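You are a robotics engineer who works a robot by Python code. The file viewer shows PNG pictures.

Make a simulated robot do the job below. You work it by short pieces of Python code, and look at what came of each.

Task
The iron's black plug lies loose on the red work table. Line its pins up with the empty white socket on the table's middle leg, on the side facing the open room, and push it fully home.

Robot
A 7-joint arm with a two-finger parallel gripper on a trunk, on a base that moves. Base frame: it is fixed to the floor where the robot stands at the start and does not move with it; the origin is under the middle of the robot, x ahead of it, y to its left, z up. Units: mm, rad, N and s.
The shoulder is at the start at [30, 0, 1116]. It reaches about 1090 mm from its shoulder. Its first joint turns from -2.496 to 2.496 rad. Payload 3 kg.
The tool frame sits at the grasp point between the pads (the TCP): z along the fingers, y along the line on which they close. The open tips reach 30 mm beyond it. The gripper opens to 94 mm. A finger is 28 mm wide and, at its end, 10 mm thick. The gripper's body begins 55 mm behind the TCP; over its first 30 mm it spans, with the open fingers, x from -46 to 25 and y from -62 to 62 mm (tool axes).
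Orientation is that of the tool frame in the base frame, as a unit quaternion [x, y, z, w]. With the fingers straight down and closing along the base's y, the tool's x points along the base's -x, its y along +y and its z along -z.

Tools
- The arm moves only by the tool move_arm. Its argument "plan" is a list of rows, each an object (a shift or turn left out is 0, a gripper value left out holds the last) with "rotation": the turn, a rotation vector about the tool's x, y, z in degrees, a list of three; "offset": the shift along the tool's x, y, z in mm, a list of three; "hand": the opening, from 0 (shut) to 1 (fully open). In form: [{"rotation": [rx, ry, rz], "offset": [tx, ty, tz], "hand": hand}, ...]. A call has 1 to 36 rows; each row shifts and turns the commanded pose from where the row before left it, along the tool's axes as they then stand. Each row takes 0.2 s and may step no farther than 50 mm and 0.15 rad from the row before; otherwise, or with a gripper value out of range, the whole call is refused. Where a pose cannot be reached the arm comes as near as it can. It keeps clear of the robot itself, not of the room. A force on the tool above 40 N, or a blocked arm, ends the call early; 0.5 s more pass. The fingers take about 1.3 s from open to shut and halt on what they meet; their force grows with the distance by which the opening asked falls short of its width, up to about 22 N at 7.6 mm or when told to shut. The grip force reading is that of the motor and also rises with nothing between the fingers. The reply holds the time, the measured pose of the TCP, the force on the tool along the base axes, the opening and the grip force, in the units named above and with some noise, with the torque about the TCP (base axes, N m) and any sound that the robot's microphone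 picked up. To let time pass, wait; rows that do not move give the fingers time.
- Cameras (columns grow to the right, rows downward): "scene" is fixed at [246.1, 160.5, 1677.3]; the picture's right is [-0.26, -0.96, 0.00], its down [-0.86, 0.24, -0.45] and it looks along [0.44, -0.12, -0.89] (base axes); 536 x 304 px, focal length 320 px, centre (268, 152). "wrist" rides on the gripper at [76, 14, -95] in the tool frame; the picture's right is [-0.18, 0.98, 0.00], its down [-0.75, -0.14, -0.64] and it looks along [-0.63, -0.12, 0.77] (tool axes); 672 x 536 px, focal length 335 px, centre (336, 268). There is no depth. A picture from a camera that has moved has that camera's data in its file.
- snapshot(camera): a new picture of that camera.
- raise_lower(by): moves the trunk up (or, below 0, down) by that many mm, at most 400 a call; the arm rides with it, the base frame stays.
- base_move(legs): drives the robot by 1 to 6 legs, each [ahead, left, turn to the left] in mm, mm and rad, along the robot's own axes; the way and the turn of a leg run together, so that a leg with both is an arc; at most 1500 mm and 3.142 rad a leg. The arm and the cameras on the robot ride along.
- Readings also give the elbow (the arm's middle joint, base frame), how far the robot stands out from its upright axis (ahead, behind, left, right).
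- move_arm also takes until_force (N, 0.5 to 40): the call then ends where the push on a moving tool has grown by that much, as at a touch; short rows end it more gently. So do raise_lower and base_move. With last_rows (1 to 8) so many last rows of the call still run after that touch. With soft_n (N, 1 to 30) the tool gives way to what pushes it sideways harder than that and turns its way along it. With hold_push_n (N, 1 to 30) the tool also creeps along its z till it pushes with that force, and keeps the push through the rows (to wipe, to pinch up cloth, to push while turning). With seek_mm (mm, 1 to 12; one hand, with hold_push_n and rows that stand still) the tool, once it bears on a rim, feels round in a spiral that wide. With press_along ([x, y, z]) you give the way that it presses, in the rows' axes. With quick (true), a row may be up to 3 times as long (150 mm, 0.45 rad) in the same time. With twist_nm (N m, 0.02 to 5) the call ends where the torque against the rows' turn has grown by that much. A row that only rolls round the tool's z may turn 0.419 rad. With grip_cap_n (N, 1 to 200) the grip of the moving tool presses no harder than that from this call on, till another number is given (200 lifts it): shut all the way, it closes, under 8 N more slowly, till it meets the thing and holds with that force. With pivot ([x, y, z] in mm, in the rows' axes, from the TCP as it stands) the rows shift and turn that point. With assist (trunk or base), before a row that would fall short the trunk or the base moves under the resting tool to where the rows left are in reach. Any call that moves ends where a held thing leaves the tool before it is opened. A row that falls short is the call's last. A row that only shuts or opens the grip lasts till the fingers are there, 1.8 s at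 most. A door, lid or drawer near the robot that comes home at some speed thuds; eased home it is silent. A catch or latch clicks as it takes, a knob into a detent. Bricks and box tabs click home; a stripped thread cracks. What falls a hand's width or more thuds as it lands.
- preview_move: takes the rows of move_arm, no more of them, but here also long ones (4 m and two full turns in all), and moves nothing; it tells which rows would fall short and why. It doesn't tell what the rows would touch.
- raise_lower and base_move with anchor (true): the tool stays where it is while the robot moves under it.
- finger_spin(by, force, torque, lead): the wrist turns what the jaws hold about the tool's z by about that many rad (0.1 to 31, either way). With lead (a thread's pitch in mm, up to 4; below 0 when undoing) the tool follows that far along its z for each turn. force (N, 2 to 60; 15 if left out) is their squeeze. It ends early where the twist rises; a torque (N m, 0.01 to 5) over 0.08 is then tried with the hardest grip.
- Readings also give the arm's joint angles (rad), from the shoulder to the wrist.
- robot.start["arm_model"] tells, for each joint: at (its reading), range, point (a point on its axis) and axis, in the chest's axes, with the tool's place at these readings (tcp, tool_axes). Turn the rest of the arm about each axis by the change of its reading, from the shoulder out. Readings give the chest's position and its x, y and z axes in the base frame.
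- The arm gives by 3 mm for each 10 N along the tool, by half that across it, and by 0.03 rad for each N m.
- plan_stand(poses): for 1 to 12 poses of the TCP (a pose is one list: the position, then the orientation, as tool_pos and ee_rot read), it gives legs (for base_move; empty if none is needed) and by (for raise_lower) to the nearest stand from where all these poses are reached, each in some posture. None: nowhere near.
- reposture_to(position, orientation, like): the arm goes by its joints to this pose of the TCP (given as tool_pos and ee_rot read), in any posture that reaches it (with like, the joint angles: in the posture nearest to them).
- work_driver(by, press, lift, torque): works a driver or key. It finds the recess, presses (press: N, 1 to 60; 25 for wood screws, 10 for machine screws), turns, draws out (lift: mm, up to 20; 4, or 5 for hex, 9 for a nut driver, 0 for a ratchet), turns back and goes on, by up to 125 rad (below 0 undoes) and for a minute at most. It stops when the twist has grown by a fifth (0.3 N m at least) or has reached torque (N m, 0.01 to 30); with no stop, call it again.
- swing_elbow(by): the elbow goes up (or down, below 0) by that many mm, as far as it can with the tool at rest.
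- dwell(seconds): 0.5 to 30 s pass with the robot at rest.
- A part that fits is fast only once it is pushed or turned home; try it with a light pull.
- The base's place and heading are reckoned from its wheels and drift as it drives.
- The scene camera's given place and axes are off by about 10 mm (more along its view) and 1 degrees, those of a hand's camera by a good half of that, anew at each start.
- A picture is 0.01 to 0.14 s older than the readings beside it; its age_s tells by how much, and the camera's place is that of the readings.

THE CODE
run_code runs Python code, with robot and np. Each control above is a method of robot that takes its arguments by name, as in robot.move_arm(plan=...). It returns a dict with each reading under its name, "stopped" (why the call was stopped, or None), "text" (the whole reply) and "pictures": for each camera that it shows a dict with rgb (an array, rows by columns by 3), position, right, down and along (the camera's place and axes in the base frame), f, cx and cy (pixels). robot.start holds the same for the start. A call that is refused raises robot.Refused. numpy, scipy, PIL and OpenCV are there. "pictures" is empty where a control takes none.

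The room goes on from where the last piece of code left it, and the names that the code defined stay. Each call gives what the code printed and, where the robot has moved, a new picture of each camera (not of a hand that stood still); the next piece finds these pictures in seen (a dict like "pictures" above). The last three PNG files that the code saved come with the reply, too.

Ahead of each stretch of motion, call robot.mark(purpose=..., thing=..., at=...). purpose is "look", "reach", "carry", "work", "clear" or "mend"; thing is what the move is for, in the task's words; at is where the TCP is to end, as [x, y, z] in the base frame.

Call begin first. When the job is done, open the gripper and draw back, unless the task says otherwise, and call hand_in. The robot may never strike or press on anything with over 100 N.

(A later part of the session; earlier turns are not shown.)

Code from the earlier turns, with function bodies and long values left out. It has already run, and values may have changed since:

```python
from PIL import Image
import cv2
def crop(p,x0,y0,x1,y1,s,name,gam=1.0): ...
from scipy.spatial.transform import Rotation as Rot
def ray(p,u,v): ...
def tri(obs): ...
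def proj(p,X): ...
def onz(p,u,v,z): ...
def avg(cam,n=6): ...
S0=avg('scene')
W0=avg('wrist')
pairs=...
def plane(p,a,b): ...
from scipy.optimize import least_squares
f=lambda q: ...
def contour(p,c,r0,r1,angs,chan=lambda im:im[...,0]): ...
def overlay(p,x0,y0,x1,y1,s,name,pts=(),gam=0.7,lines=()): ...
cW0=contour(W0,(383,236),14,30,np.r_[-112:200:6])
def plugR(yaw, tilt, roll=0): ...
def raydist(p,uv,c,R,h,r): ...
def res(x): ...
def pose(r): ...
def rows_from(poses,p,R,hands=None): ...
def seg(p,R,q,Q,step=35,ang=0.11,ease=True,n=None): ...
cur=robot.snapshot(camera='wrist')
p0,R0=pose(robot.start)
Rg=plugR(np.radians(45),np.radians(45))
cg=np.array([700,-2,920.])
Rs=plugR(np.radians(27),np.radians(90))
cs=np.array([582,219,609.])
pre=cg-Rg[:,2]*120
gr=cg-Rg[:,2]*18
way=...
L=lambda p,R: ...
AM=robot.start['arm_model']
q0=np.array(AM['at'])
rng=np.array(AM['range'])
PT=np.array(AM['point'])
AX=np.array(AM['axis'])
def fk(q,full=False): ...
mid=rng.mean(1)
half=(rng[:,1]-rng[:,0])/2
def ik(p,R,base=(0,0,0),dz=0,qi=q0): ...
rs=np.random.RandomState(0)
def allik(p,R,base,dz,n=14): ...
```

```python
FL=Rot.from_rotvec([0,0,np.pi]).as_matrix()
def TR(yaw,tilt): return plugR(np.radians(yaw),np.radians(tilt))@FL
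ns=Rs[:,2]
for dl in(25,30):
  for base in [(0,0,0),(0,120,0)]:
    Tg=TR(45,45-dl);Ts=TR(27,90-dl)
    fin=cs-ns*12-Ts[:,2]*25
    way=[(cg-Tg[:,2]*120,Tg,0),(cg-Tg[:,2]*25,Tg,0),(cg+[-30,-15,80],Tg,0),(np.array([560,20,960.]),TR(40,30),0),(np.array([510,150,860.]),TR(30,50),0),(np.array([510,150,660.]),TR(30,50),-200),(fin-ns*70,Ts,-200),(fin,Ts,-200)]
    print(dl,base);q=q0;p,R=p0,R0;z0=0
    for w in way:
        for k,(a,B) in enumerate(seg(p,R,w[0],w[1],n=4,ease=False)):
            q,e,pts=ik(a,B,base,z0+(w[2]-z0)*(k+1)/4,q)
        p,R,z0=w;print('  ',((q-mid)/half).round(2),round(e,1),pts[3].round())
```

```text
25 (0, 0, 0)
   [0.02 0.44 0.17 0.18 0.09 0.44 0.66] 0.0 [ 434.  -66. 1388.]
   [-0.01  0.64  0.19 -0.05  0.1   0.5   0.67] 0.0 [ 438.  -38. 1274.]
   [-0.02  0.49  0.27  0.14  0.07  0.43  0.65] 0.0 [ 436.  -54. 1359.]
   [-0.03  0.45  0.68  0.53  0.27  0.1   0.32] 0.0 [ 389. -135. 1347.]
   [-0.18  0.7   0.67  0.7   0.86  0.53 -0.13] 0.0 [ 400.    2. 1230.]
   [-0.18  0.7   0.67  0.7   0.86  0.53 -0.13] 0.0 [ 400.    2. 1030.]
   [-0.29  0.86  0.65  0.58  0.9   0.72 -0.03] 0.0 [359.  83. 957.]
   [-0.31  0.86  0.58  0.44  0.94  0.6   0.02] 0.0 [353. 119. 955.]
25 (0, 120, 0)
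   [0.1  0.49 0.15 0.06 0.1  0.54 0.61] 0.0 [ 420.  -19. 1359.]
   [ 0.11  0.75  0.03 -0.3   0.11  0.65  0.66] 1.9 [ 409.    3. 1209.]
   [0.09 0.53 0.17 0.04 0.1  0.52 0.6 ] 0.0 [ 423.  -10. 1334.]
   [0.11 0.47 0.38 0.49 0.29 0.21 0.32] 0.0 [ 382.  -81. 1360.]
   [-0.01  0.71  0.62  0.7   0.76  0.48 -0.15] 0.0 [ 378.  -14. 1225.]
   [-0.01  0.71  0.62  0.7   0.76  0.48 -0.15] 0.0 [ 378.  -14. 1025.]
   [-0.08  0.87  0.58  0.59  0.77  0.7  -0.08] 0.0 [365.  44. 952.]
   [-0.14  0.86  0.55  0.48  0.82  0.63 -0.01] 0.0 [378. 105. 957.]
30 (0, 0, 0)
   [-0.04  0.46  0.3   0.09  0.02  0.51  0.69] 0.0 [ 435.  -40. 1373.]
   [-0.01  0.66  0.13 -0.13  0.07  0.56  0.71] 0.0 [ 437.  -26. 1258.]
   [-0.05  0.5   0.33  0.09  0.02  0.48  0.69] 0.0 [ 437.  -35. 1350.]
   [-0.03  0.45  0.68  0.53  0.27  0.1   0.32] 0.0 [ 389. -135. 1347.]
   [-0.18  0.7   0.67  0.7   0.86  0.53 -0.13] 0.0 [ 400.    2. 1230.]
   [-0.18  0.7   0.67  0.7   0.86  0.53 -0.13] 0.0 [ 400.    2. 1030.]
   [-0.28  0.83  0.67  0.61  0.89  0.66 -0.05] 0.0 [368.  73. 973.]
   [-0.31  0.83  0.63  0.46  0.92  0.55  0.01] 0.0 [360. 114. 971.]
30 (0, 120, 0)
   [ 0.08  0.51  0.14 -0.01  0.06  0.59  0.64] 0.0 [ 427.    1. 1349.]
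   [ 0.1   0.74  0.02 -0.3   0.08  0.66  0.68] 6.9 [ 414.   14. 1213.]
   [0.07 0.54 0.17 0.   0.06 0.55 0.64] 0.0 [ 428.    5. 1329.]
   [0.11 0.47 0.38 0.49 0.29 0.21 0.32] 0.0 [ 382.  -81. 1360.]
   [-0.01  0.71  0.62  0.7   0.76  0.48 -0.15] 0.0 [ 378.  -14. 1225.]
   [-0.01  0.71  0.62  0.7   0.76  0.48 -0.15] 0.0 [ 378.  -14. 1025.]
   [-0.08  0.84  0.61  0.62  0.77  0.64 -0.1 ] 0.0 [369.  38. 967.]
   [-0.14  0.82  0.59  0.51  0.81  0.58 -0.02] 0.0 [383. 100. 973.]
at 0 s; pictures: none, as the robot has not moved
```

```python
Tg=TR(45,15);pre=cg-Tg[:,2]*110
path=seg(p0,R0,pre,Tg,ang=0.14)
print(len(path),robot.preview_move(plan=rows_from(path,p0,R0))['text'])
cmd=[p0,R0]
def brief(r):
    print({k:r.get(k) for k in ['stopped','t','tool_pos','ee_rot','wrist_force','moment','width','grip_force','joint angles','elbow','trunk travel left (down, up)']})
def go(path,hands=None,**kw):
    r=robot.move_arm(plan=rows_from(path,*cmd,hands),**kw)
    cmd[:]=path[-1] if r['stopped'] is None else pose(r)
    print(r['text']);return r
robot.mark(purpose='reach',thing="the iron's black plug",at=pre.tolist())
k=len(path)//2
r1=go(path[:k]);W1=avg('wrist',4);S1=avg('scene',4)
r2=go(path[k:],hands=[0.72]+[None]*40);W2=avg('wrist',4);S2=avg('scene',4)
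crop(W1,0,0,672,536,2,'a.png',0.8)
crop(W2,0,0,672,536,2,'b.png',0.8)
```

```text
22 every row is in reach
t: 3.4
tool_pos: [622.8, -24.2, 1075.3]
ee_rot: [0.55, 0.831, 0.073, -0.031]
wrist_force: [0.4, -0.2, 0.2]
moment: [-0.05, 0.0, 0.01]
width: 93.8
grip_force: 0.1
joint angles: [0.169, 0.297, -0.047, 0.318, 0.265, 0.326, 0.927]
elbow: [441.5, -43.7, 1460.2]
joints allow a turn about the tool's z of: [2.094, -4.014]
trunk travel left (down, up): [-208.0, 182.0]
robot x, y, heading: [2.6, 2.6, 0.003]
stands out: [686.0, 265.0, 235.0, 235.0]
chest position: [2.8, -0.3, 1200.7]
chest axes: [[1.0, 0.0, -0.0027], [0.0, 1.0, -0.0002], [0.0027, 0.0002, 1.0]]
t: 5.9
tool_pos: [679.1, -23.0, 1028.1]
ee_rot: [0.917, 0.378, 0.121, -0.051]
wrist_force: [0.5, 0.2, -0.3]
moment: [0.02, 0.0, 0.0]
width: 68.0
grip_force: 0.1
joint angles: [0.204, 0.344, -0.073, 0.297, 0.396, 0.26, 2.021]
elbow: [465.0, -51.6, 1411.6]
joints allow a turn about the tool's z of: [0.873, -5.061]
trunk travel left (down, up): [-208.0, 182.0]
robot x, y, heading: [2.6, 2.6, 0.003]
stands out: [746.0, 265.0, 235.0, 235.0]
chest position: [3.6, -0.4, 1201.1]
chest axes: [[1.0, 0.0, -0.003], [0.0, 1.0, -0.0001], [0.003, 0.0001, 1.0]]
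at 6 s; pictures: scene, wrist, a.png, b.png
```

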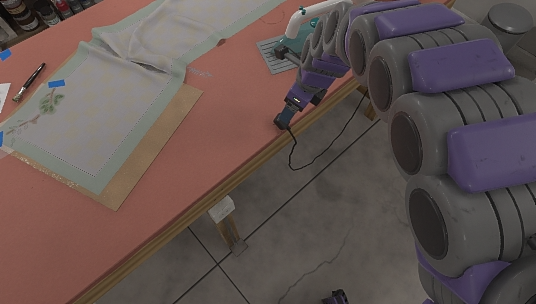

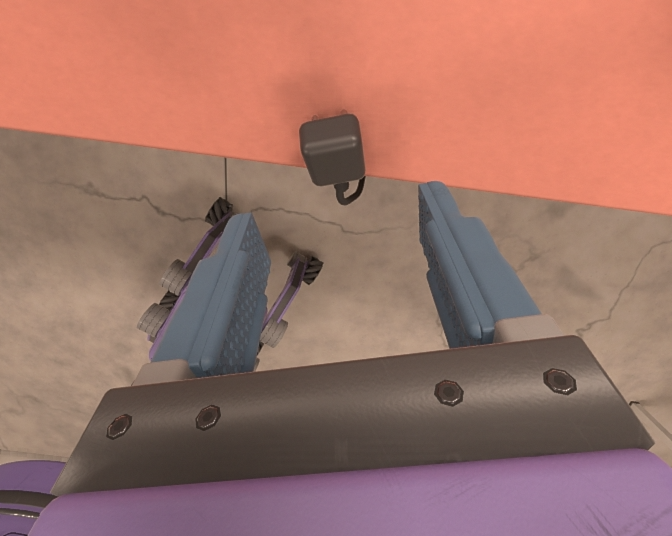

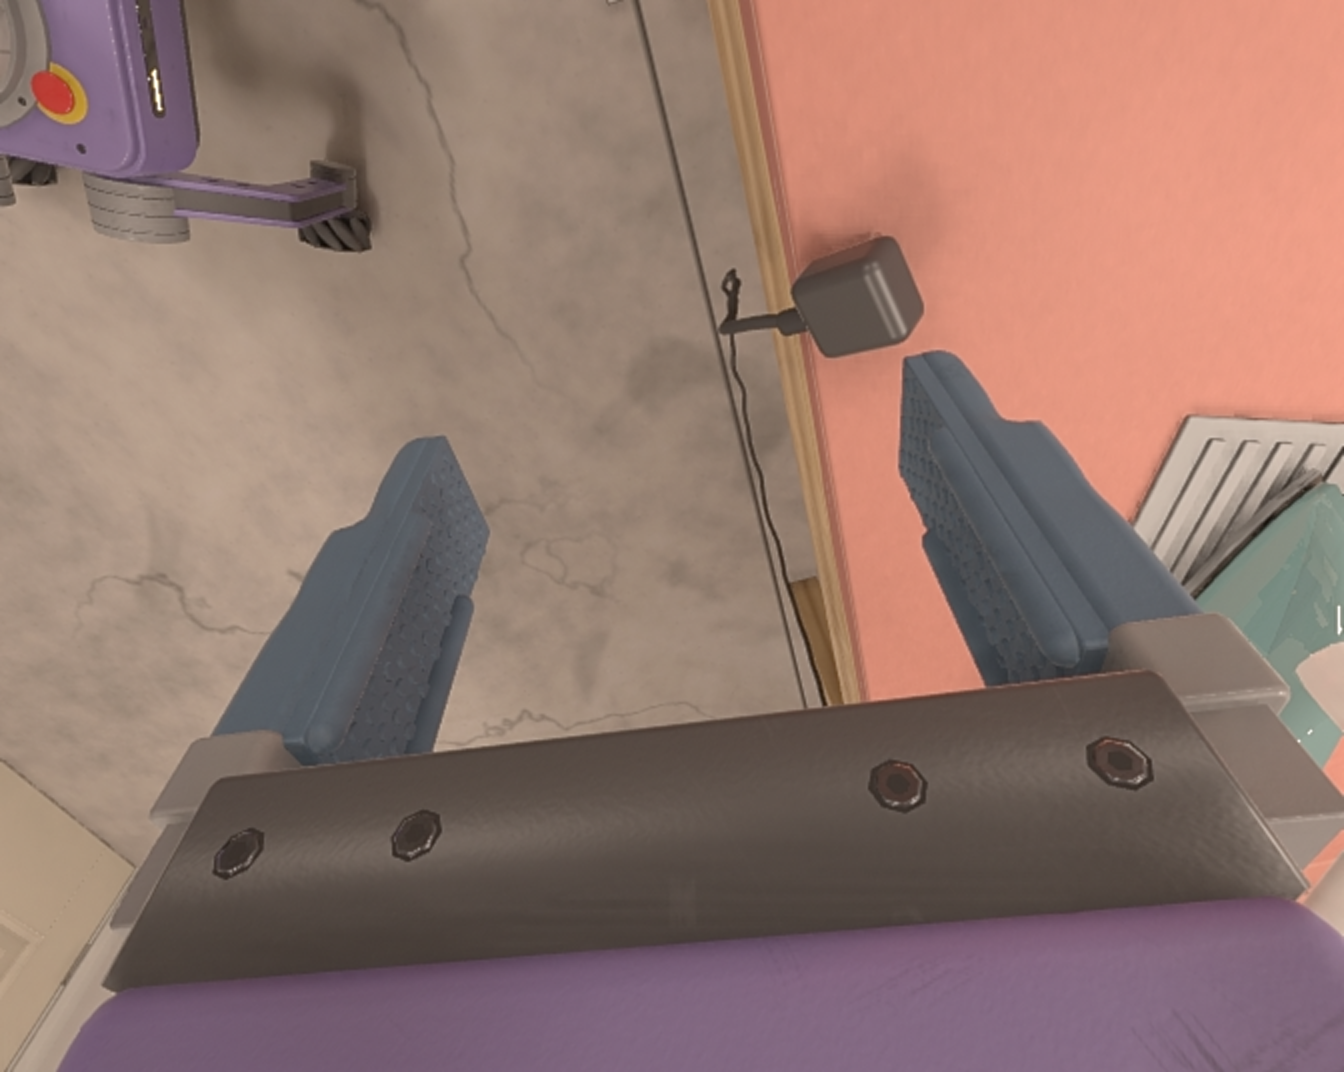

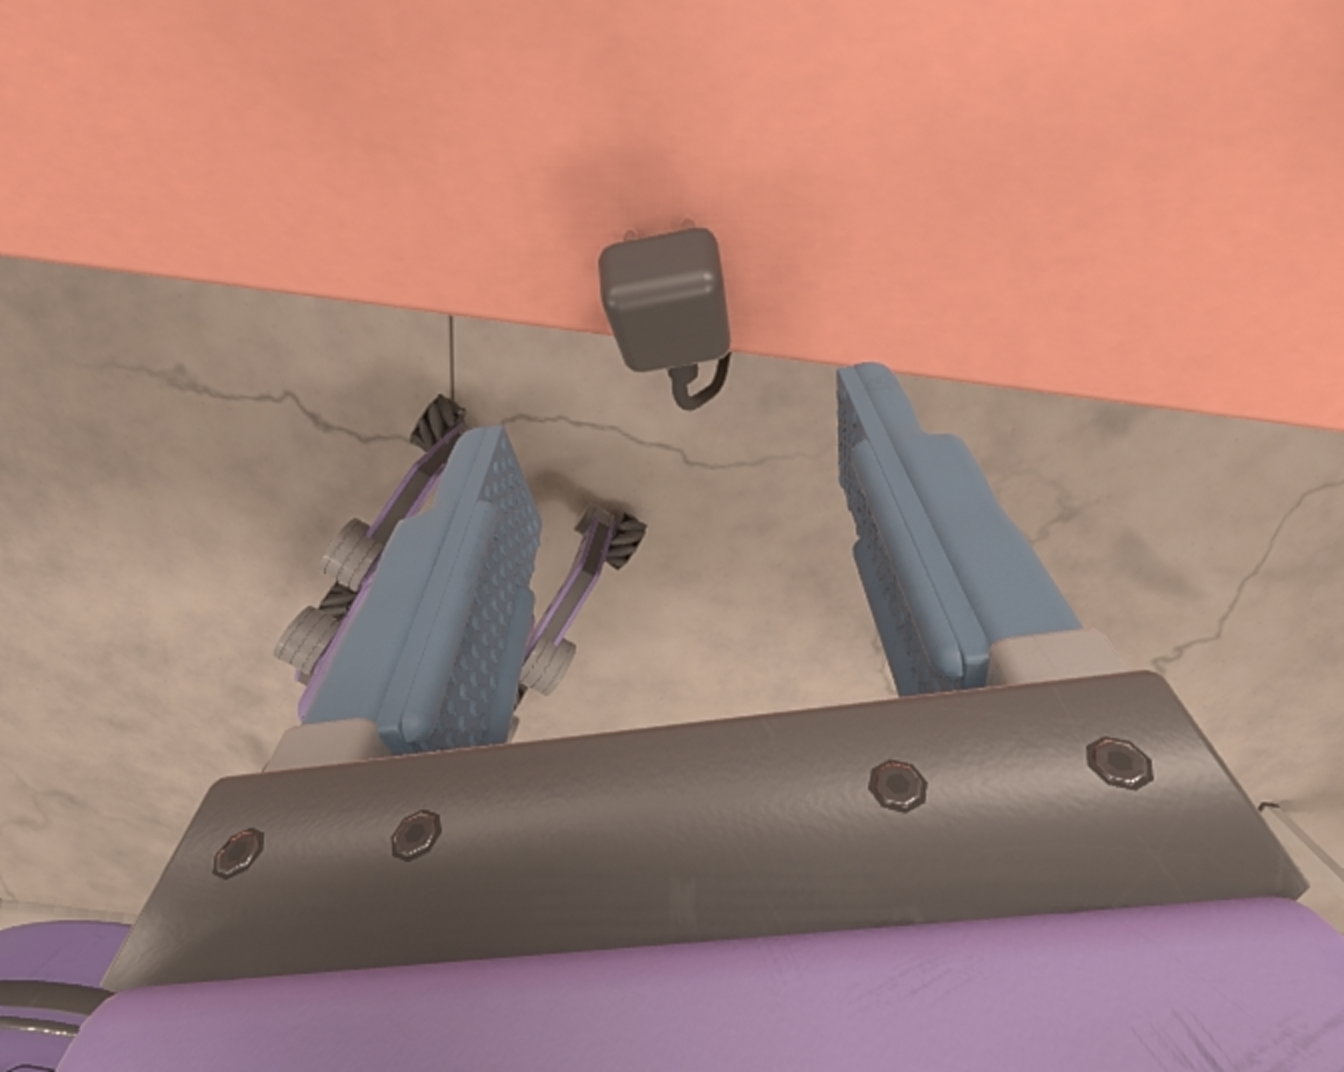

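```python
cW1=contour(W1,(429,149),20,40,np.r_[-160:140:5])
cW2=contour(W2,(333,150),22,45,np.r_[105:390:5])
overlay(W1,385,105,475,195,11,'a.png',[cW1],gam=0.9)
overlay(W2,285,100,380,210,10,'b.png',[cW2],gam=0.9)
ims=[]
for W in (W1,W2):
    ims.append(np.hstack([W['rgb'][195:315,180:285],W['rgb'][165:285,400:505]]))
im=cv2.resize(np.vstack(ims).astype(np.uint8),None,fx=6,fy=6,interpolation=cv2.INTER_CUBIC);Image.fromarray(im).save('c.png')
for W,r in((W0,robot.start),(W1,r1),(W2,r2)):
    p,R=pose(r);print(R.T@(W['position']-p),R.T@W['right'],R.T@W['down'],R.T@W['along'])
```

```text
[ 76.319  15.348 -94.048] [-0.184  0.983  0.002] [-0.754 -0.14  -0.642] [-0.631 -0.12   0.767]
[ 75.521  13.039 -94.793] [-0.185  0.983 -0.   ] [-0.754 -0.142 -0.642] [-0.631 -0.118  0.767]
[ 75.04   13.482 -94.041] [-0.184  0.983  0.   ] [-0.755 -0.141 -0.641] [-0.63  -0.118  0.768]
at 6 s; pictures: a.png, b.png, c.png
```

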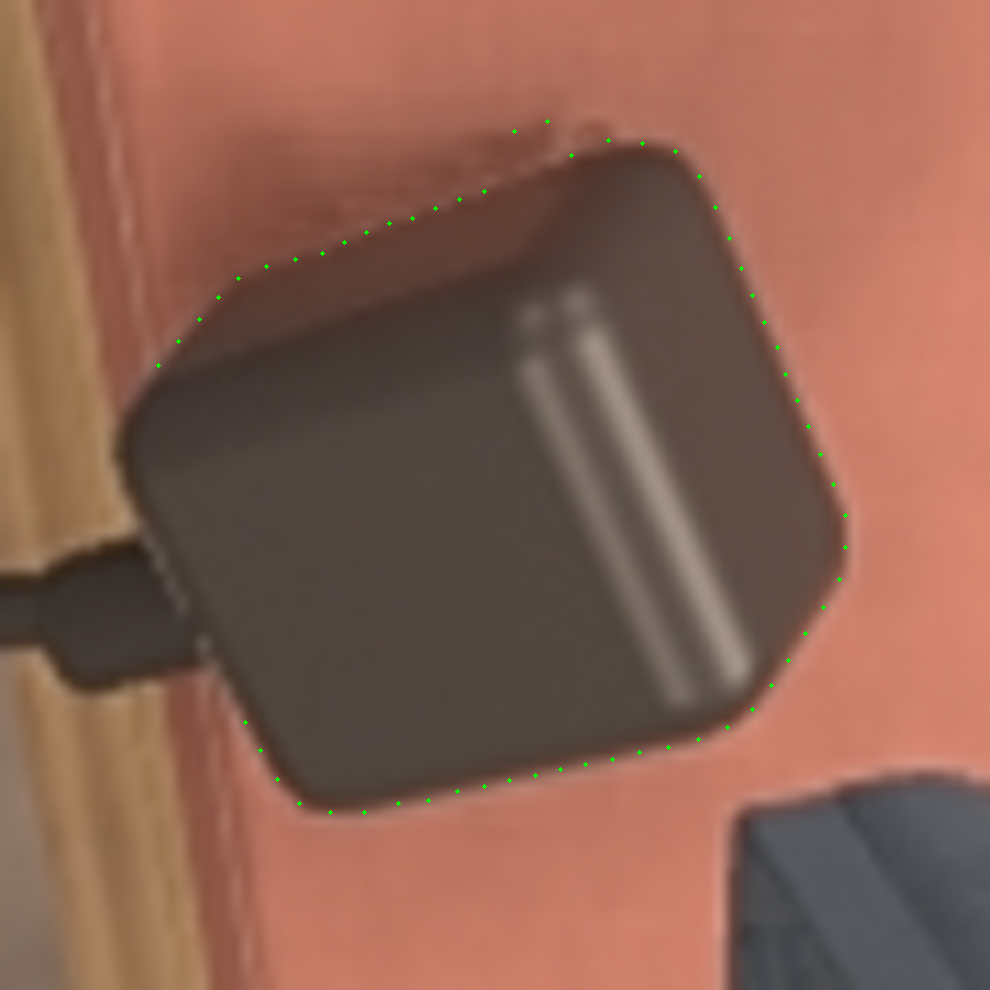

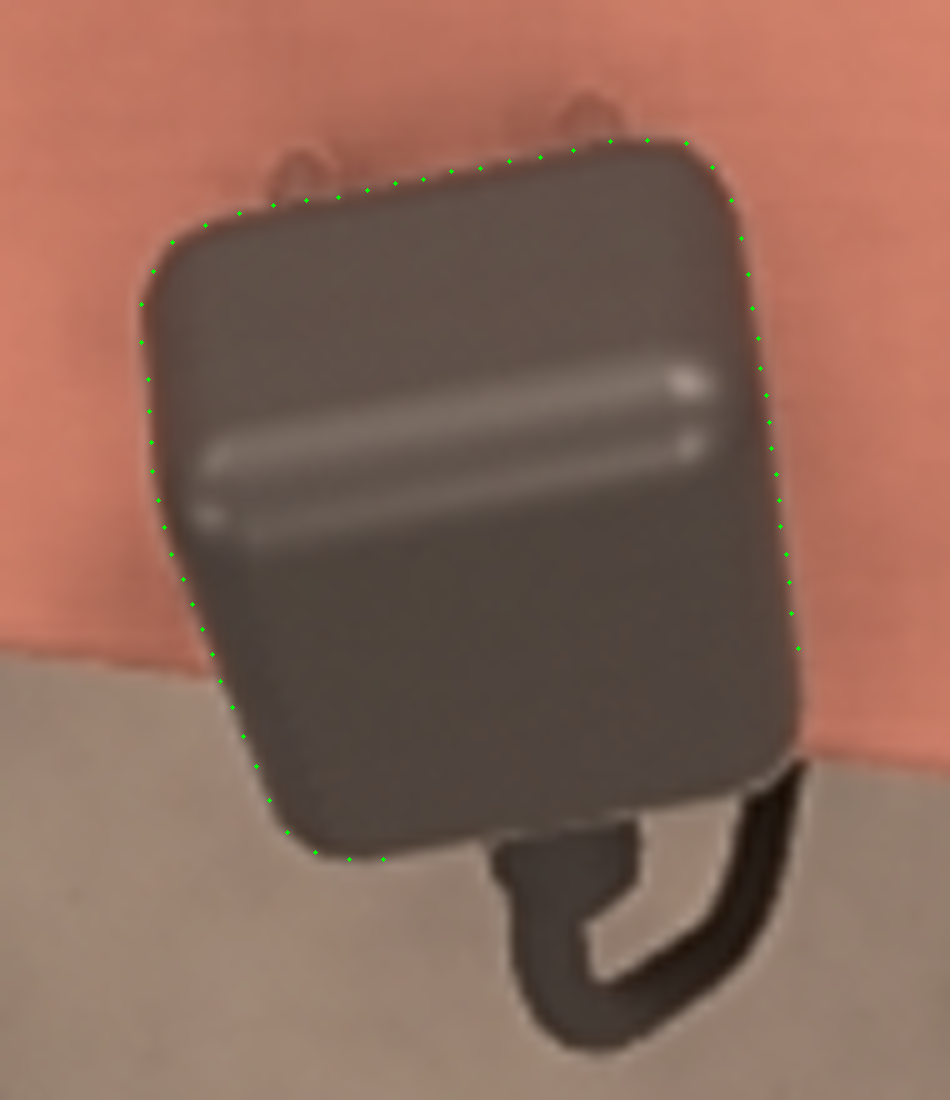

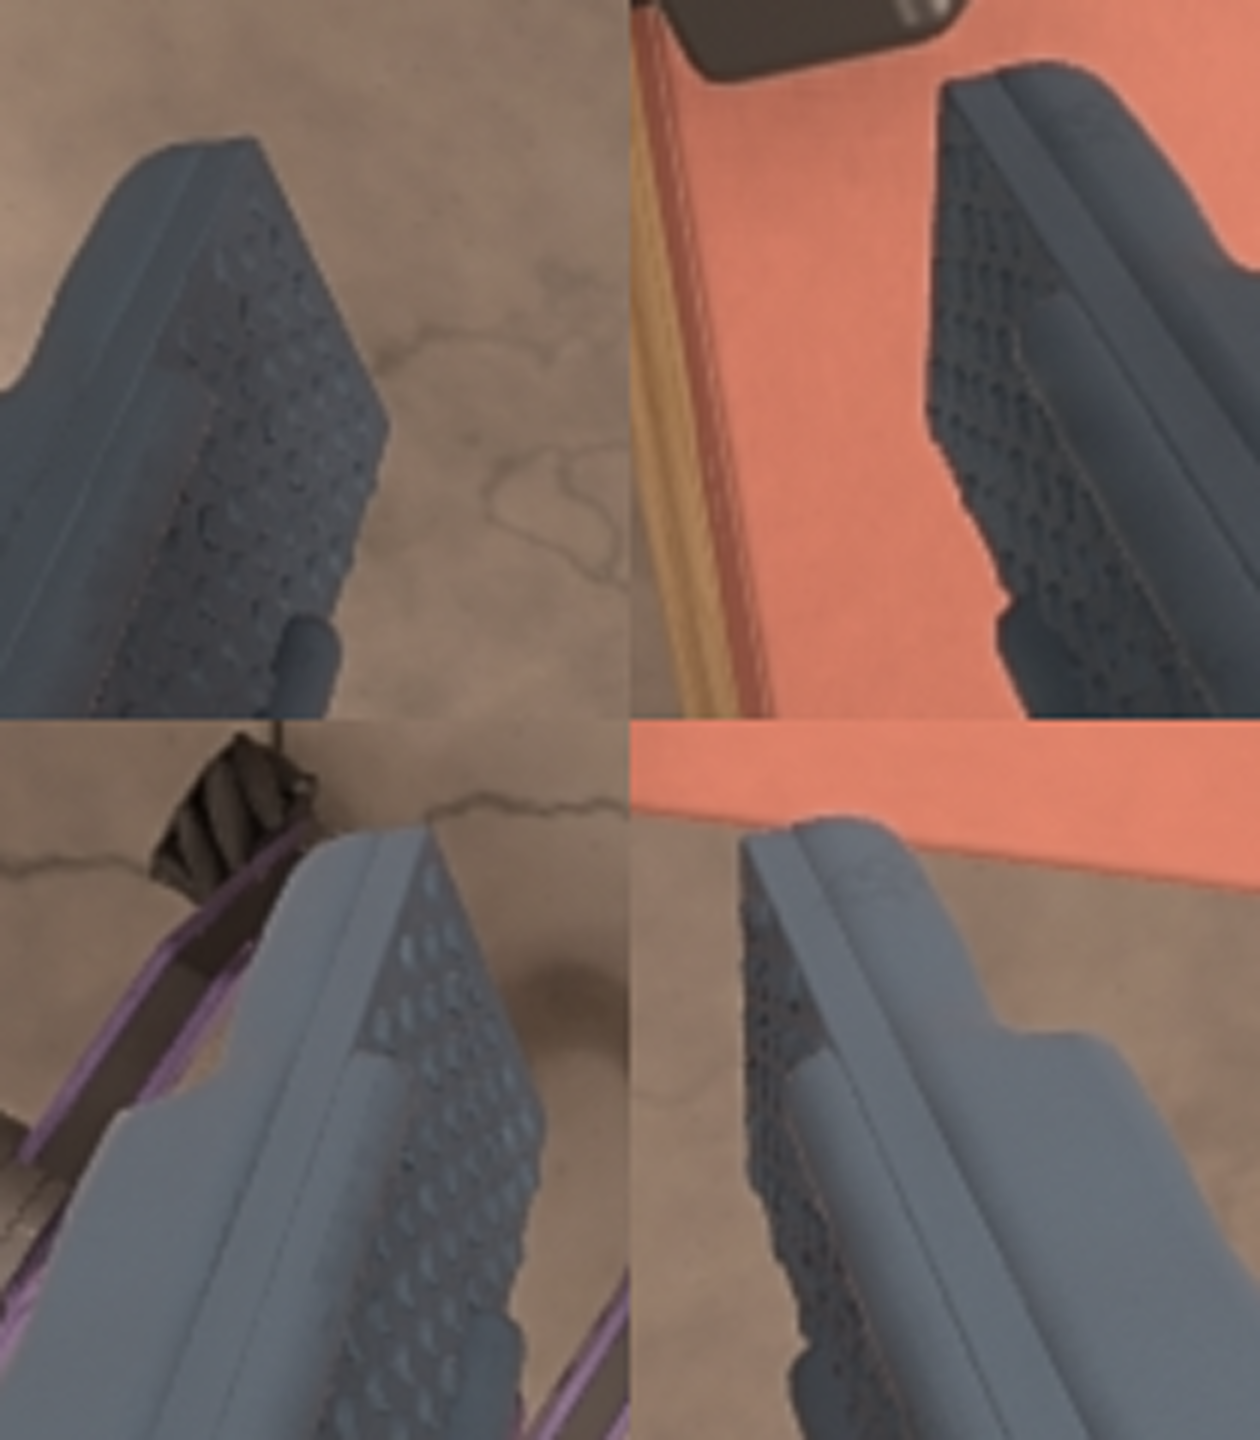

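```python
RC0=np.array([[-0.1843,0.983,0.0005],[-0.7543,-0.141,-0.6417],[-0.6307,-0.1187,0.7673]]).T
u_,_,v_=np.linalg.svd(RC0);RC0=u_@v_;TC0=np.array([76,14,-95.])
def toolof(W):
    M=np.stack([W['right'],W['down'],W['along']],1);u,_,v=np.linalg.svd(M);R=u@v@RC0.T
    return W['position']-R@TC0,R
def mk(pos,M,W): return dict(position=pos,right=M[:,0],down=M[:,1],along=M[:,2],f=W['f'],cx=W['cx'],cy=W['cy'],rgb=W['rgb'])
def camT(m,W=W0): return mk(TC0+m[:3],Rot.from_rotvec(m[3:6]/100).as_matrix()@RC0,W)
def camW(W,m,e=np.zeros(6)):
    p,R=toolof(W);p=p+e[:3];R=Rot.from_rotvec(e[3:]/100).as_matrix()@R
    return mk(p+R@(TC0+m[:3]),R@Rot.from_rotvec(m[3:6]/100).as_matrix()@RC0,W)
fing=[(93.8,1,-1,222.5,218.0),(93.8,-1,-1,245.0,265.8),(93.8,1,1,452.2,179.2),(93.8,-1,1,449.3,234.2),(68,1,-1,251.7,212.5),(68,-1,-1,271,260.8),(68,1,1,418.7,185),(68,-1,1,419.7,240)]
def fres(m,g):
    C=camT(m);return np.concatenate([proj(C,[sx*g[0],sy*(w/2+g[1]),g[2]])-[u,v] for w,sx,sy,u,v in fing])
def res(x):
    m=x[:6];g=x[6:9];c=x[9:12];R=plugR(*np.radians(x[12:15]));h=x[15:18];r=x[18];E=x[19:37].reshape(3,6)
    o=[m[:3]/4,m[3:]/.7,fres(m,g)/.5,(g-[14,0,30])/[1,3,.7],[x[14]/1.]]
    for W,cc,e in zip((W0,W1,W2),(cW0[1:],cW1,cW2),E):
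        o+=[raydist(camW(W,m,e),cc,c,R,h,r)/.3,e[:3]/.4,e[3:]/.12]
    return np.concatenate(o)
def lsq(res,x0,**k):
    def jac(x):
        f0=res(x);return np.stack([(res(x+1e-3*e)-f0)/1e-3 for e in np.eye(len(x))],1)
    return least_squares(res,x0,jac=jac,loss='soft_l1',max_nfev=40,**k)
s=lsq(res,np.r_[np.zeros(6),14,0,30,700,-2,920,45,45,0,19,17,12,5,np.zeros(18)])
sd=np.sqrt(np.diag(np.linalg.inv(s.jac.T@s.jac)))
x=s.x;print('mount',x[:6],'fing',x[6:9],'c',x[9:12],'ang',x[12:15],'h',x[15:19],'\n',x[19:].reshape(3,6),'\nsd',sd[:19],s.cost);print(fres(x[:6],x[6:9]))
X1=x.copy();m=x[:6];c=x[9:12];Rp=plugR(*np.radians(x[12:15]));h=x[15:18];rr=x[18]
print('table z',c[2]-np.abs(Rp[2])@(h-rr)-rr)
C2=camW(W2,m,x[31:37])
for u,v in[(285+30.2,100+17.8),(285+59.1,100+12.2)]:
    o,d=ray(C2,u,v);o=(o-c)@Rp;d=d@Rp;print('pin',o-d*o[0]/d[0], (onz(C2,u,v,c[2]-np.abs(Rp[2])@(h-rr)-rr+2)-c)@Rp)
# ridges
C=camT(m)
for nm,u,v,xx in [('L near ridge root',180+355/6,195+(1050-720)/6,x[6]),('R near ridge root',400+(830-630)/6,165+(1050-720)/6,x[6]),('L near ridge top',180+405/6,195+(1062-720)/6,x[6]-2),('R near ridge top',400+(790-630)/6,165+(1075-720)/6,x[6]-2),('L far top',180+520/6,195+(1330-720)/6,-x[6]+2),('R far top',400+(792-630)/6,165+(1365-720)/6,-x[6]+2)]:
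    o,d=ray(C,u,v);print(nm,o+d*(xx-o[0])/d[0])
```

```text
mount [ 2.347 -1.7    2.602 -0.729 -0.352 -0.454] fing [13.308  0.459 29.879] c [698.62   -0.351 920.944] ang [44.901 44.696 -0.102] h [19.571 17.599 11.652  5.82 ] 
 [[-0.152 -0.032  0.112  0.001  0.014  0.   ]
 [ 0.479  0.08  -0.194  0.006 -0.033 -0.008]
 [-0.181 -0.047  0.068 -0.005  0.016  0.008]] 
sd [1.144 0.435 1.401 0.242 0.385 0.23  0.206 0.444 0.707 0.502 0.424 1.667
 0.538 0.594 0.47  0.165 0.14  0.148 0.239] 36.687023309873
[ 0.043 -0.285 -0.236 -0.328 -0.323  0.034  0.203  0.551  0.065  0.312
  0.045  0.728 -0.183 -0.168  0.236 -0.812]
table z 901.2922200224033
pin [ 0.     9.46  29.817] [-2.5   9.1  27.29]
pin [ 0.    -9.496 29.695] [-2.423 -9.57  27.247]
L near ridge root [ 13.308 -34.171   4.002]
R near ridge root [13.308 34.341  3.868]
L near ridge top [ 11.308 -31.943   4.859]
R near ridge top [11.308 32.344  4.944]
L far top [-11.308 -31.909   4.22 ]
R far top [-11.308  32.37    5.344]
at 6 s; pictures: none, as the robot has not moved
```

```python
print(toolof(W2)[0]-cmd[0],np.degrees(Rot.from_matrix(toolof(W2)[1]@cmd[1].T).as_rotvec()))
Tg=TR(44.9,14.7);want=np.array([2,0,26.5]);gp=c-Tg@want
robot.mark(purpose='reach',thing="the iron's black plug",at=gp.tolist())
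r3=go(seg(*cmd,gp-Tg[:,2]*24,Tg,step=22),hands=[0.58]+[None]*30)
W3=avg('wrist',6)
cc=proj(camW(W3,m),c);print(cc)
crop(W3,240,120,450,320,5,'a.png',0.8)
```

```text
[-1.497 -0.934  0.617] [ 0.167 -0.034 -0.17 ]
t: 8.1
tool_pos: [685.7, -12.9, 972.0]
ee_rot: [0.917, 0.378, 0.117, -0.048]
wrist_force: [-0.6, 0.1, 0.0]
moment: [0.02, 0.0, 0.01]
width: 55.0
grip_force: 0.0
joint angles: [0.194, 0.384, -0.08, 0.283, 0.389, 0.237, 2.039]
elbow: [487.1, -45.8, 1363.7]
joints allow a turn about the tool's z of: [0.873, -5.411]
trunk travel left (down, up): [-208.0, 182.0]
robot x, y, heading: [2.6, 2.6, 0.003]
stands out: [755.0, 265.0, 235.0, 235.0]
chest position: [3.6, -0.3, 1201.1]
chest axes: [[1.0, 0.0, -0.003], [0.0, 1.0, -0.0002], [0.003, 0.0002, 1.0]]
[339.095 194.556]
at 8 s; pictures: scene, wrist, a.png
```

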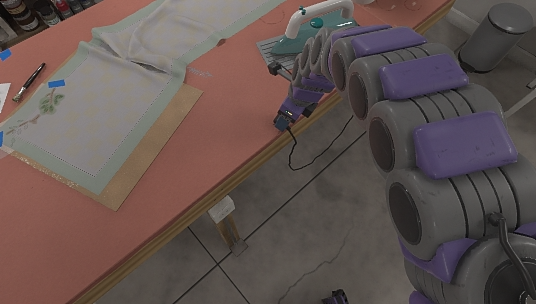

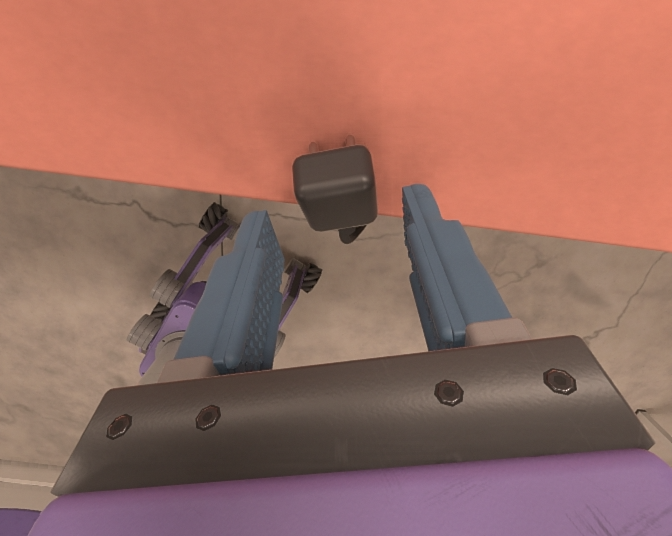

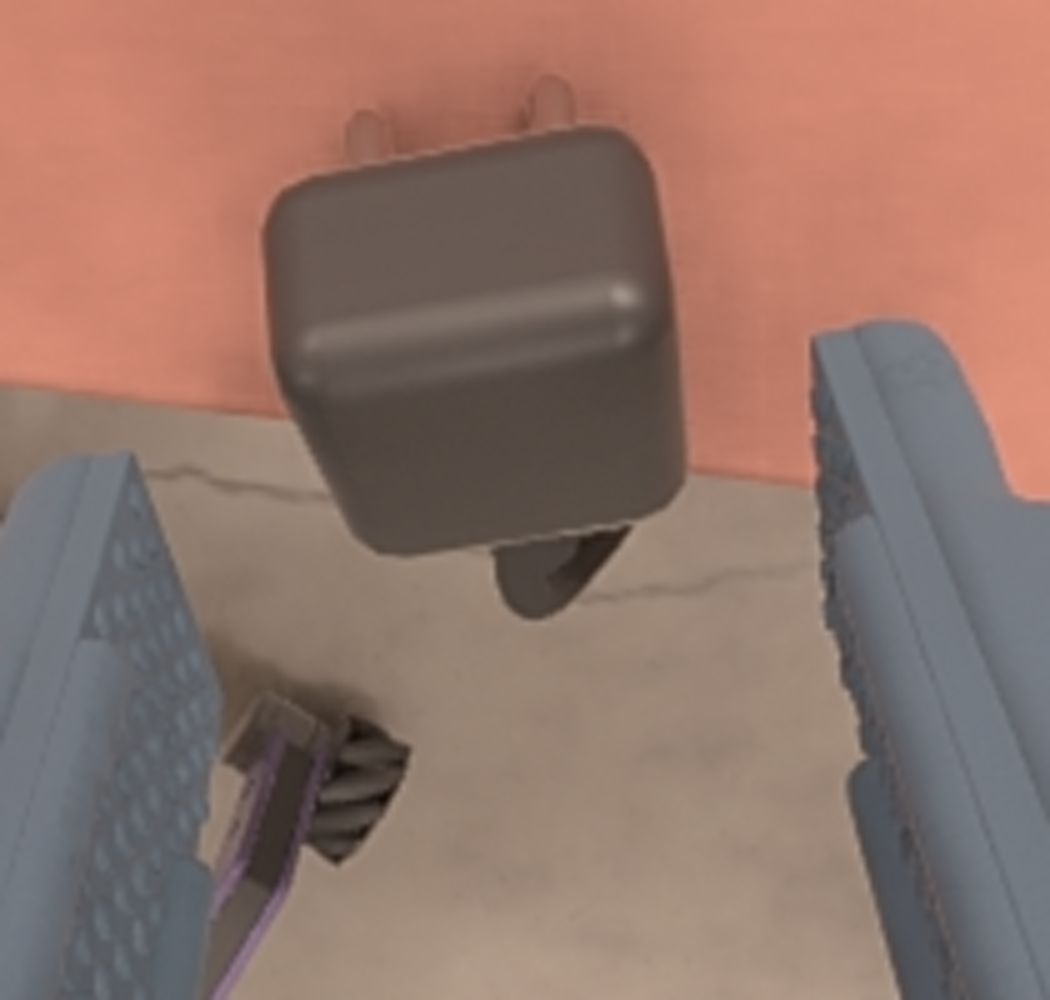

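```python
cW3=contour(W3,(336,188),33,56,np.r_[92:410:4])
fing+=[(55,1,-1,240+131/5,120+451/5),(55,-1,-1,240+222/5,120+697/5),(55,1,1,240+812/5,120+338/5)]
def res(x):
    m=x[:6];g=x[6:9];c=x[9:12];R=plugR(*np.radians(x[12:15]));h=x[15:18];r=x[18];E=x[19:].reshape(-1,6)
    o=[m[:3]/4,m[3:]/.7,fres(m,g)/.5,(g-[14,0,30])/[1,3,.7],[x[14]/1.]]
    for W,cc,e in zip((W0,W1,W2,W3),(cW0[1:],cW1,cW2,cW3),E):
        o+=[raydist(camW(W,m,e),cc,c,R,h,r)/.3,e[:3]/.4,e[3:]/.12]
    return np.concatenate(o)
s=lsq(res,np.r_[X1,np.zeros(6)]);x=s.x
print('mount',x[:6],'fing',x[6:9],'c',x[9:12],'ang',x[12:15],'h',x[15:19],'\n',x[19:].reshape(-1,6),s.cost)
X2=x.copy();m=x[:6];c=x[9:12];Rp=plugR(*np.radians(x[12:15]));h=x[15:18];rr=x[18]
p3,R3=toolof(W3);p3=p3+x[-6:-3]
print('plug in tool',R3.T@(c-p3),np.degrees(Rot.from_matrix(R3.T@Rp@FL).as_rotvec()),p3-cmd[0])
C3=camW(W3,m,x[-6:]);C2=camW(W2,m,x[-12:-6])
for (u,v),uv2 in zip([(240+366/5,120+131/5),(240+550/5,120+96/5)],[(285+30.2,100+17.8),(285+59.1,100+12.2)]):
    o,d=ray(C3,u,v);o=(o-c)@Rp;d=d@Rp;print('pin',o-d*o[0]/d[0],(tri([(C3,u,v),(C2,*uv2)])[0]-c)@Rp)
```

```text
mount [ 2.461 -1.985  2.265 -0.899 -0.31  -0.56 ] fing [13.329  0.57  29.867] c [698.935   0.051 920.803] ang [45.143 45.029  0.028] h [19.585 17.649 11.666  5.791] 
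 [[-0.07  -0.08   0.253 -0.004 -0.012 -0.007]
 [ 0.452  0.224 -0.19   0.032 -0.032  0.001]
 [-0.012  0.318  0.132  0.029 -0.003  0.014]
 [-0.262 -0.9   -0.185 -0.034  0.014 -0.007]] 51.096598863751026
plug in tool [ 4.552  0.63  52.601] [ 0.127 30.503 -0.093] [-2.157 -1.156  1.296]
pin [ 0.     9.522 28.989] [-4.985  8.702 24.74 ]
pin [ 0.    -9.403 29.012] [-3.237 -9.592 26.281]
at 8 s; pictures: none, as the robot has not moved
```

```python
gp=cmd[0]+cmd[1]@np.array([2.3,0.5,26.0])
robot.mark(purpose='reach',thing="the iron's black plug",at=gp.tolist())
path=seg(*cmd,gp,Tg,n=4)
r4=go(path+[path[-1]]*3,hands=[0.54,0.5,0.5,0.5,0,0,0])
W4=avg('wrist',6)
crop(W4,240,120,450,320,5,'a.png',0.8)
```

```text
t: 10.1
tool_pos: [693.3, -6.7, 945.9]
ee_rot: [0.916, 0.379, 0.121, -0.05]
wrist_force: [0.1, 0.1, 0.8]
mean force: [0.1, 0.05, -0.09]
moment: [-0.03, 0.0, -0.01]
width: 35.1
grip_force: 22.1
joint angles: [0.188, 0.407, -0.082, 0.271, 0.393, 0.23, 2.044]
elbow: [490.2, -41.4, 1342.4]
joints allow a turn about the tool's z of: [0.873, -5.585]
trunk travel left (down, up): [-208.0, 182.0]
robot x, y, heading: [2.6, 2.6, 0.003]
stands out: [761.0, 265.0, 235.0, 235.0]
chest position: [3.9, -0.2, 1201.1]
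chest axes: [[1.0, 0.0, -0.0033], [0.0, 1.0, -0.0002], [0.0033, 0.0002, 1.0]]
at 10 s; pictures: scene, wrist, a.png
```

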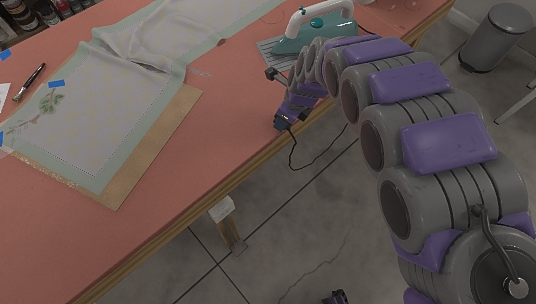

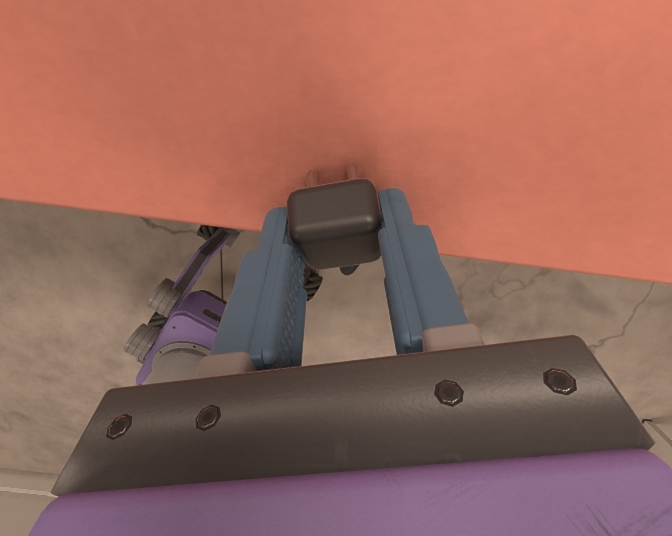

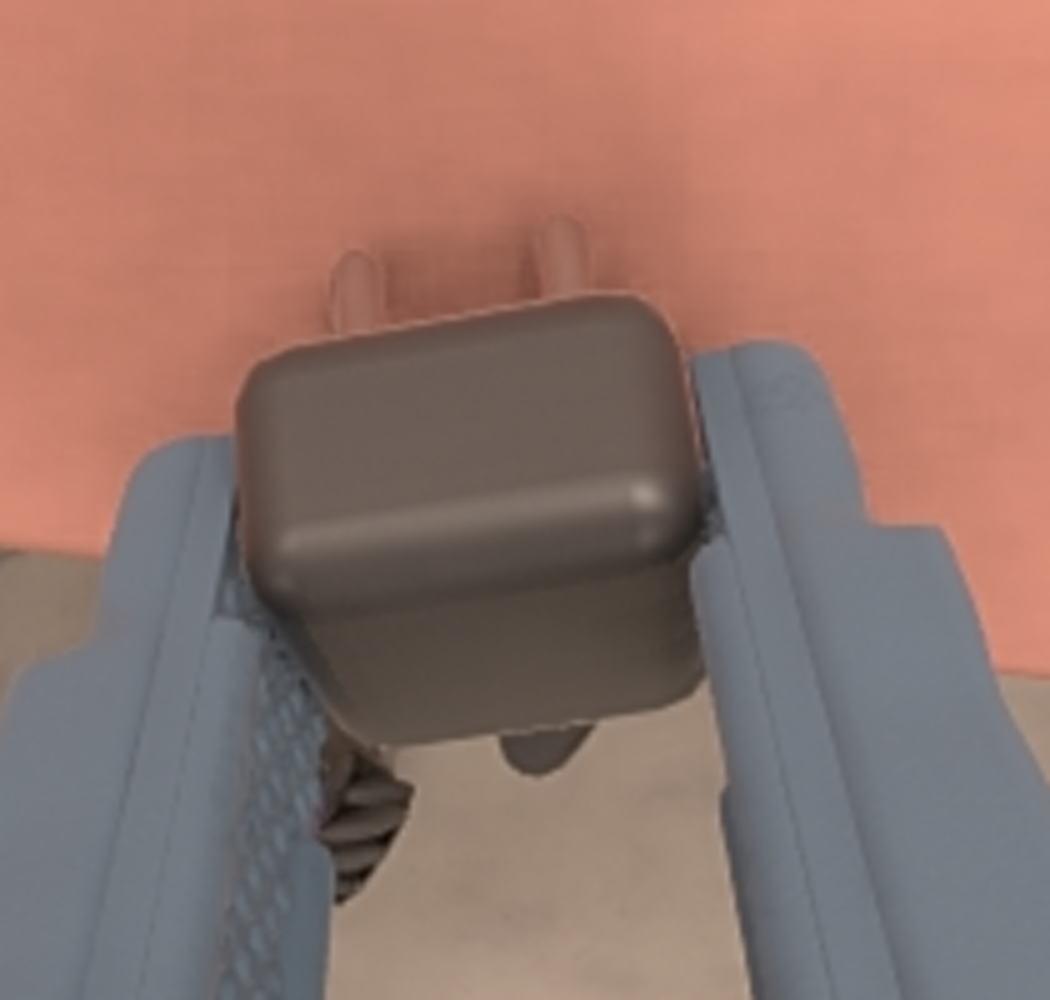

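```python
C0=camW(W0,m);C1=camW(W1,m)
a=onz(C2,0,127,900);b=onz(C2,672,214.5,900);d=(a-b)/np.linalg.norm(a-b);print(a,b,np.degrees(np.arctan2(d[1],d[0]))-90)
a0=onz(C0,320,249,900);b0=onz(C0,600,67,900);d0=b0-a0;print(a0,b0,np.degrees(np.arctan2(d0[1],d0[0]))-90)
ns=np.array([d[1],-d[0],0]);edge=ns@a
print('loop',tri([(S0,293.5,170),(C0,325,136),(C1,365,136)]))
print('cord at edge',onz(S0,379,68,880))
for k,(s_,w) in pairs.items():
    X,e=tri([(S0,195+s_[0]/12,185+s_[1]/12),(C0,400+w[0]/6,w[1]/6)]);print(k,X,e,X@ns-edge)
def spline(pts,Rs_,n):
    from scipy.interpolate import PchipInterpolator as PC
    pts=np.array(pts);t=np.r_[0,np.cumsum(np.linalg.norm(np.diff(pts,axis=0),axis=1))];t/=t[-1]
    rv=np.array([Rot.from_matrix(Rs_[0].T@R).as_rotvec() for R in Rs_])
    ts=np.arange(1,n+1)/n;ts=0.4*ts+0.6*(3*ts**2-2*ts**3)
    return [(p,Rs_[0]@Rot.from_rotvec(v).as_matrix()) for p,v in zip(PC(t,pts)(ts),PC(t,rv)(ts))]
Ts=TR(27,59.7);tipT=np.array([2,0,26.5])+30.7*np.array([.5,0,.866])
up=cs-ns*70+[0,0,200]-Ts@tipT;print(up)
path=spline([cmd[0],cmd[0]+[-6,-4,25],cmd[0]+[-60,-5,40],cmd[0]+[-125,40,10],up],[Tg,Tg,TR(43,20),TR(38,33),Ts],16)
print(robot.preview_move(plan=rows_from(path,*cmd))['text'])
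for p,R in path: t_=p+R@tipT;print(p.round(),round(t_@ns-edge),round(t_[2]))
crop(seen['scene'],260,0,460,200,5,'a.png',0.7)
```

```text
[580.061 194.43  900.   ] [ 798.25  -217.544  900.   ] 27.906487004844337
[717.207 -73.355 900.   ] [578.224 191.44  900.   ] 27.69376850285643
loop (array([735.549, -76.423, 455.062]), [np.float64(7.2), np.float64(2.7), np.float64(9.9)])
cord at edge [ 834.106 -371.525  880.   ]
tfl [560.447 253.009 666.33 ] [np.float64(2.6), np.float64(2.6)] 10.083730914560874
tfr [597.243 182.905 663.908] [np.float64(1.5), np.float64(1.5)] 9.790289032906799
tbl [585.88  270.347 656.372] [np.float64(1.9), np.float64(1.9)] 40.67362064972019
tbr [622.516 195.083 662.589] [np.float64(1.5), np.float64(1.5)] 37.82354562973023
bfl [561.403 257.604 574.226] [np.float64(2.0), np.float64(2.0)] 13.079129577782396
bfr [598.072 182.604 582.254] [np.float64(1.7), np.float64(1.7)] 10.381479990694856
hl [573.914 226.778 621.68 ] [np.float64(2.2), np.float64(2.2)] 9.707415617651236
hr [582.658 210.321 619.535] [np.float64(1.7), np.float64(1.7)] 9.732074045943818
screw1 [564.997 229.174 803.102] [np.float64(1.3), np.float64(1.3)] 2.94843294000907
screw2 [578.664 201.558 834.584] [np.float64(1.3), np.float64(1.3)] 2.101505930220128
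[471.502 161.456 820.804]
every row is in reach
[693.  -7. 958.] 35 911
[688.  -9. 971.] 29 924
[671. -10. 979.] 15 933
[644. -10. 984.] -7 940
[620.  -7. 983.] -24 940
[597.   9. 973.] -33 933
[576.  29. 959.] -39 923
[557.  47. 945.] -45 912
[540.  64. 930.] -49 900
[523.  82. 913.] -54 887
[509.  99. 895.] -57 872
[497. 115. 877.] -58 857
[487. 130. 860.] -59 843
[480. 143. 844.] -59 829
[475. 154. 831.] -58 818
[472. 161. 821.] -57 809
at 10 s; pictures: scene, wrist, a.png
```

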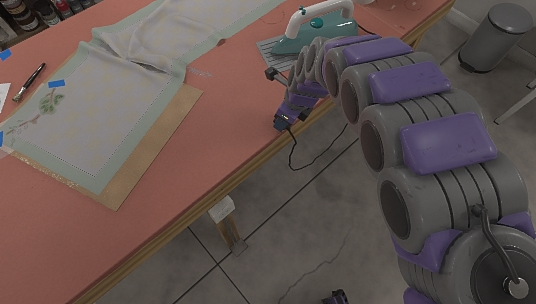

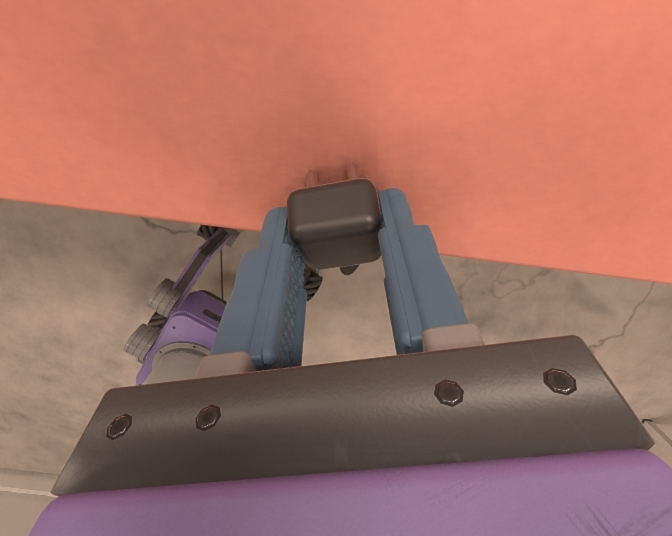

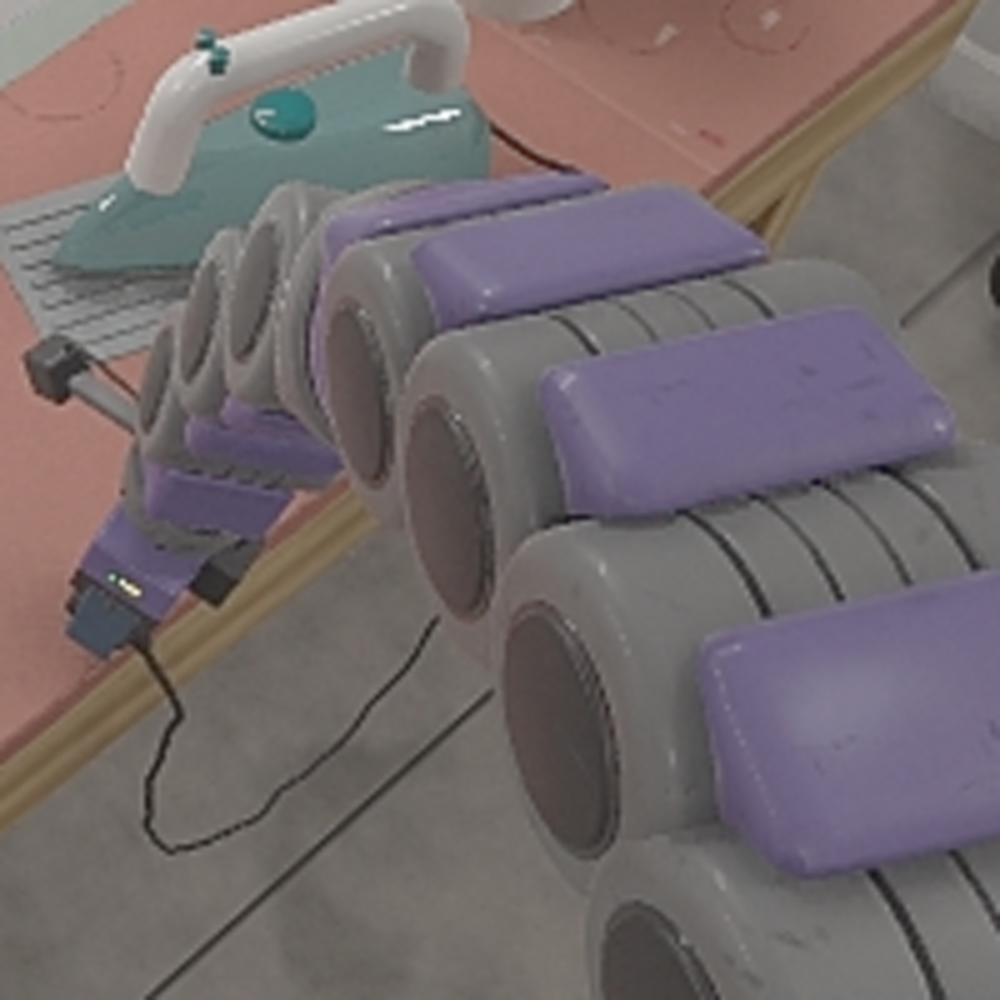

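```python
cs=np.array([578.3,218.5,620.6]);Ts=TR(27.8,59.6)
pre_s=cs-ns*65-Ts@tipT;up=pre_s+[0,0,195]
path=spline([cmd[0],cmd[0]+[-6,-4,25],cmd[0]+[-60,-5,40],cmd[0]+[-125,40,12],up],[Tg,Tg,TR(43,20),TR(38,33),Ts],16)
print(robot.preview_move(plan=rows_from(path,*cmd))['text'])
robot.mark(purpose='carry',thing="the iron's black plug",at=pre_s.tolist())
r5=go(path);W5=avg('wrist',6);S5=avg('scene',4)
crop(W5,0,0,672,536,2,'a.png',0.8)
```

```text
every row is in reach
t: 14.1
tool_pos: [471.5, 161.9, 828.8]
ee_rot: [0.843, 0.208, 0.482, -0.119]
wrist_force: [0.4, -1.0, -0.7]
moment: [-0.07, 0.06, -0.02]
width: 35.1
grip_force: 22.1
joint angles: [-0.335, 0.513, 0.499, 0.578, -0.902, -0.471, 2.471]
elbow: [363.2, -45.4, 1135.6]
joints allow a turn about the tool's z of: [0.524, -6.283]
trunk travel left (down, up): [-208.0, 182.0]
robot x, y, heading: [2.6, 2.6, 0.003]
stands out: [513.0, 265.0, 235.0, 235.0]
chest position: [3.6, 1.3, 1200.0]
chest axes: [[1.0, -0.0001, -0.0024], [0.0001, 1.0, -0.001], [0.0024, 0.001, 1.0]]
at 15 s; pictures: scene, wrist, a.png
```

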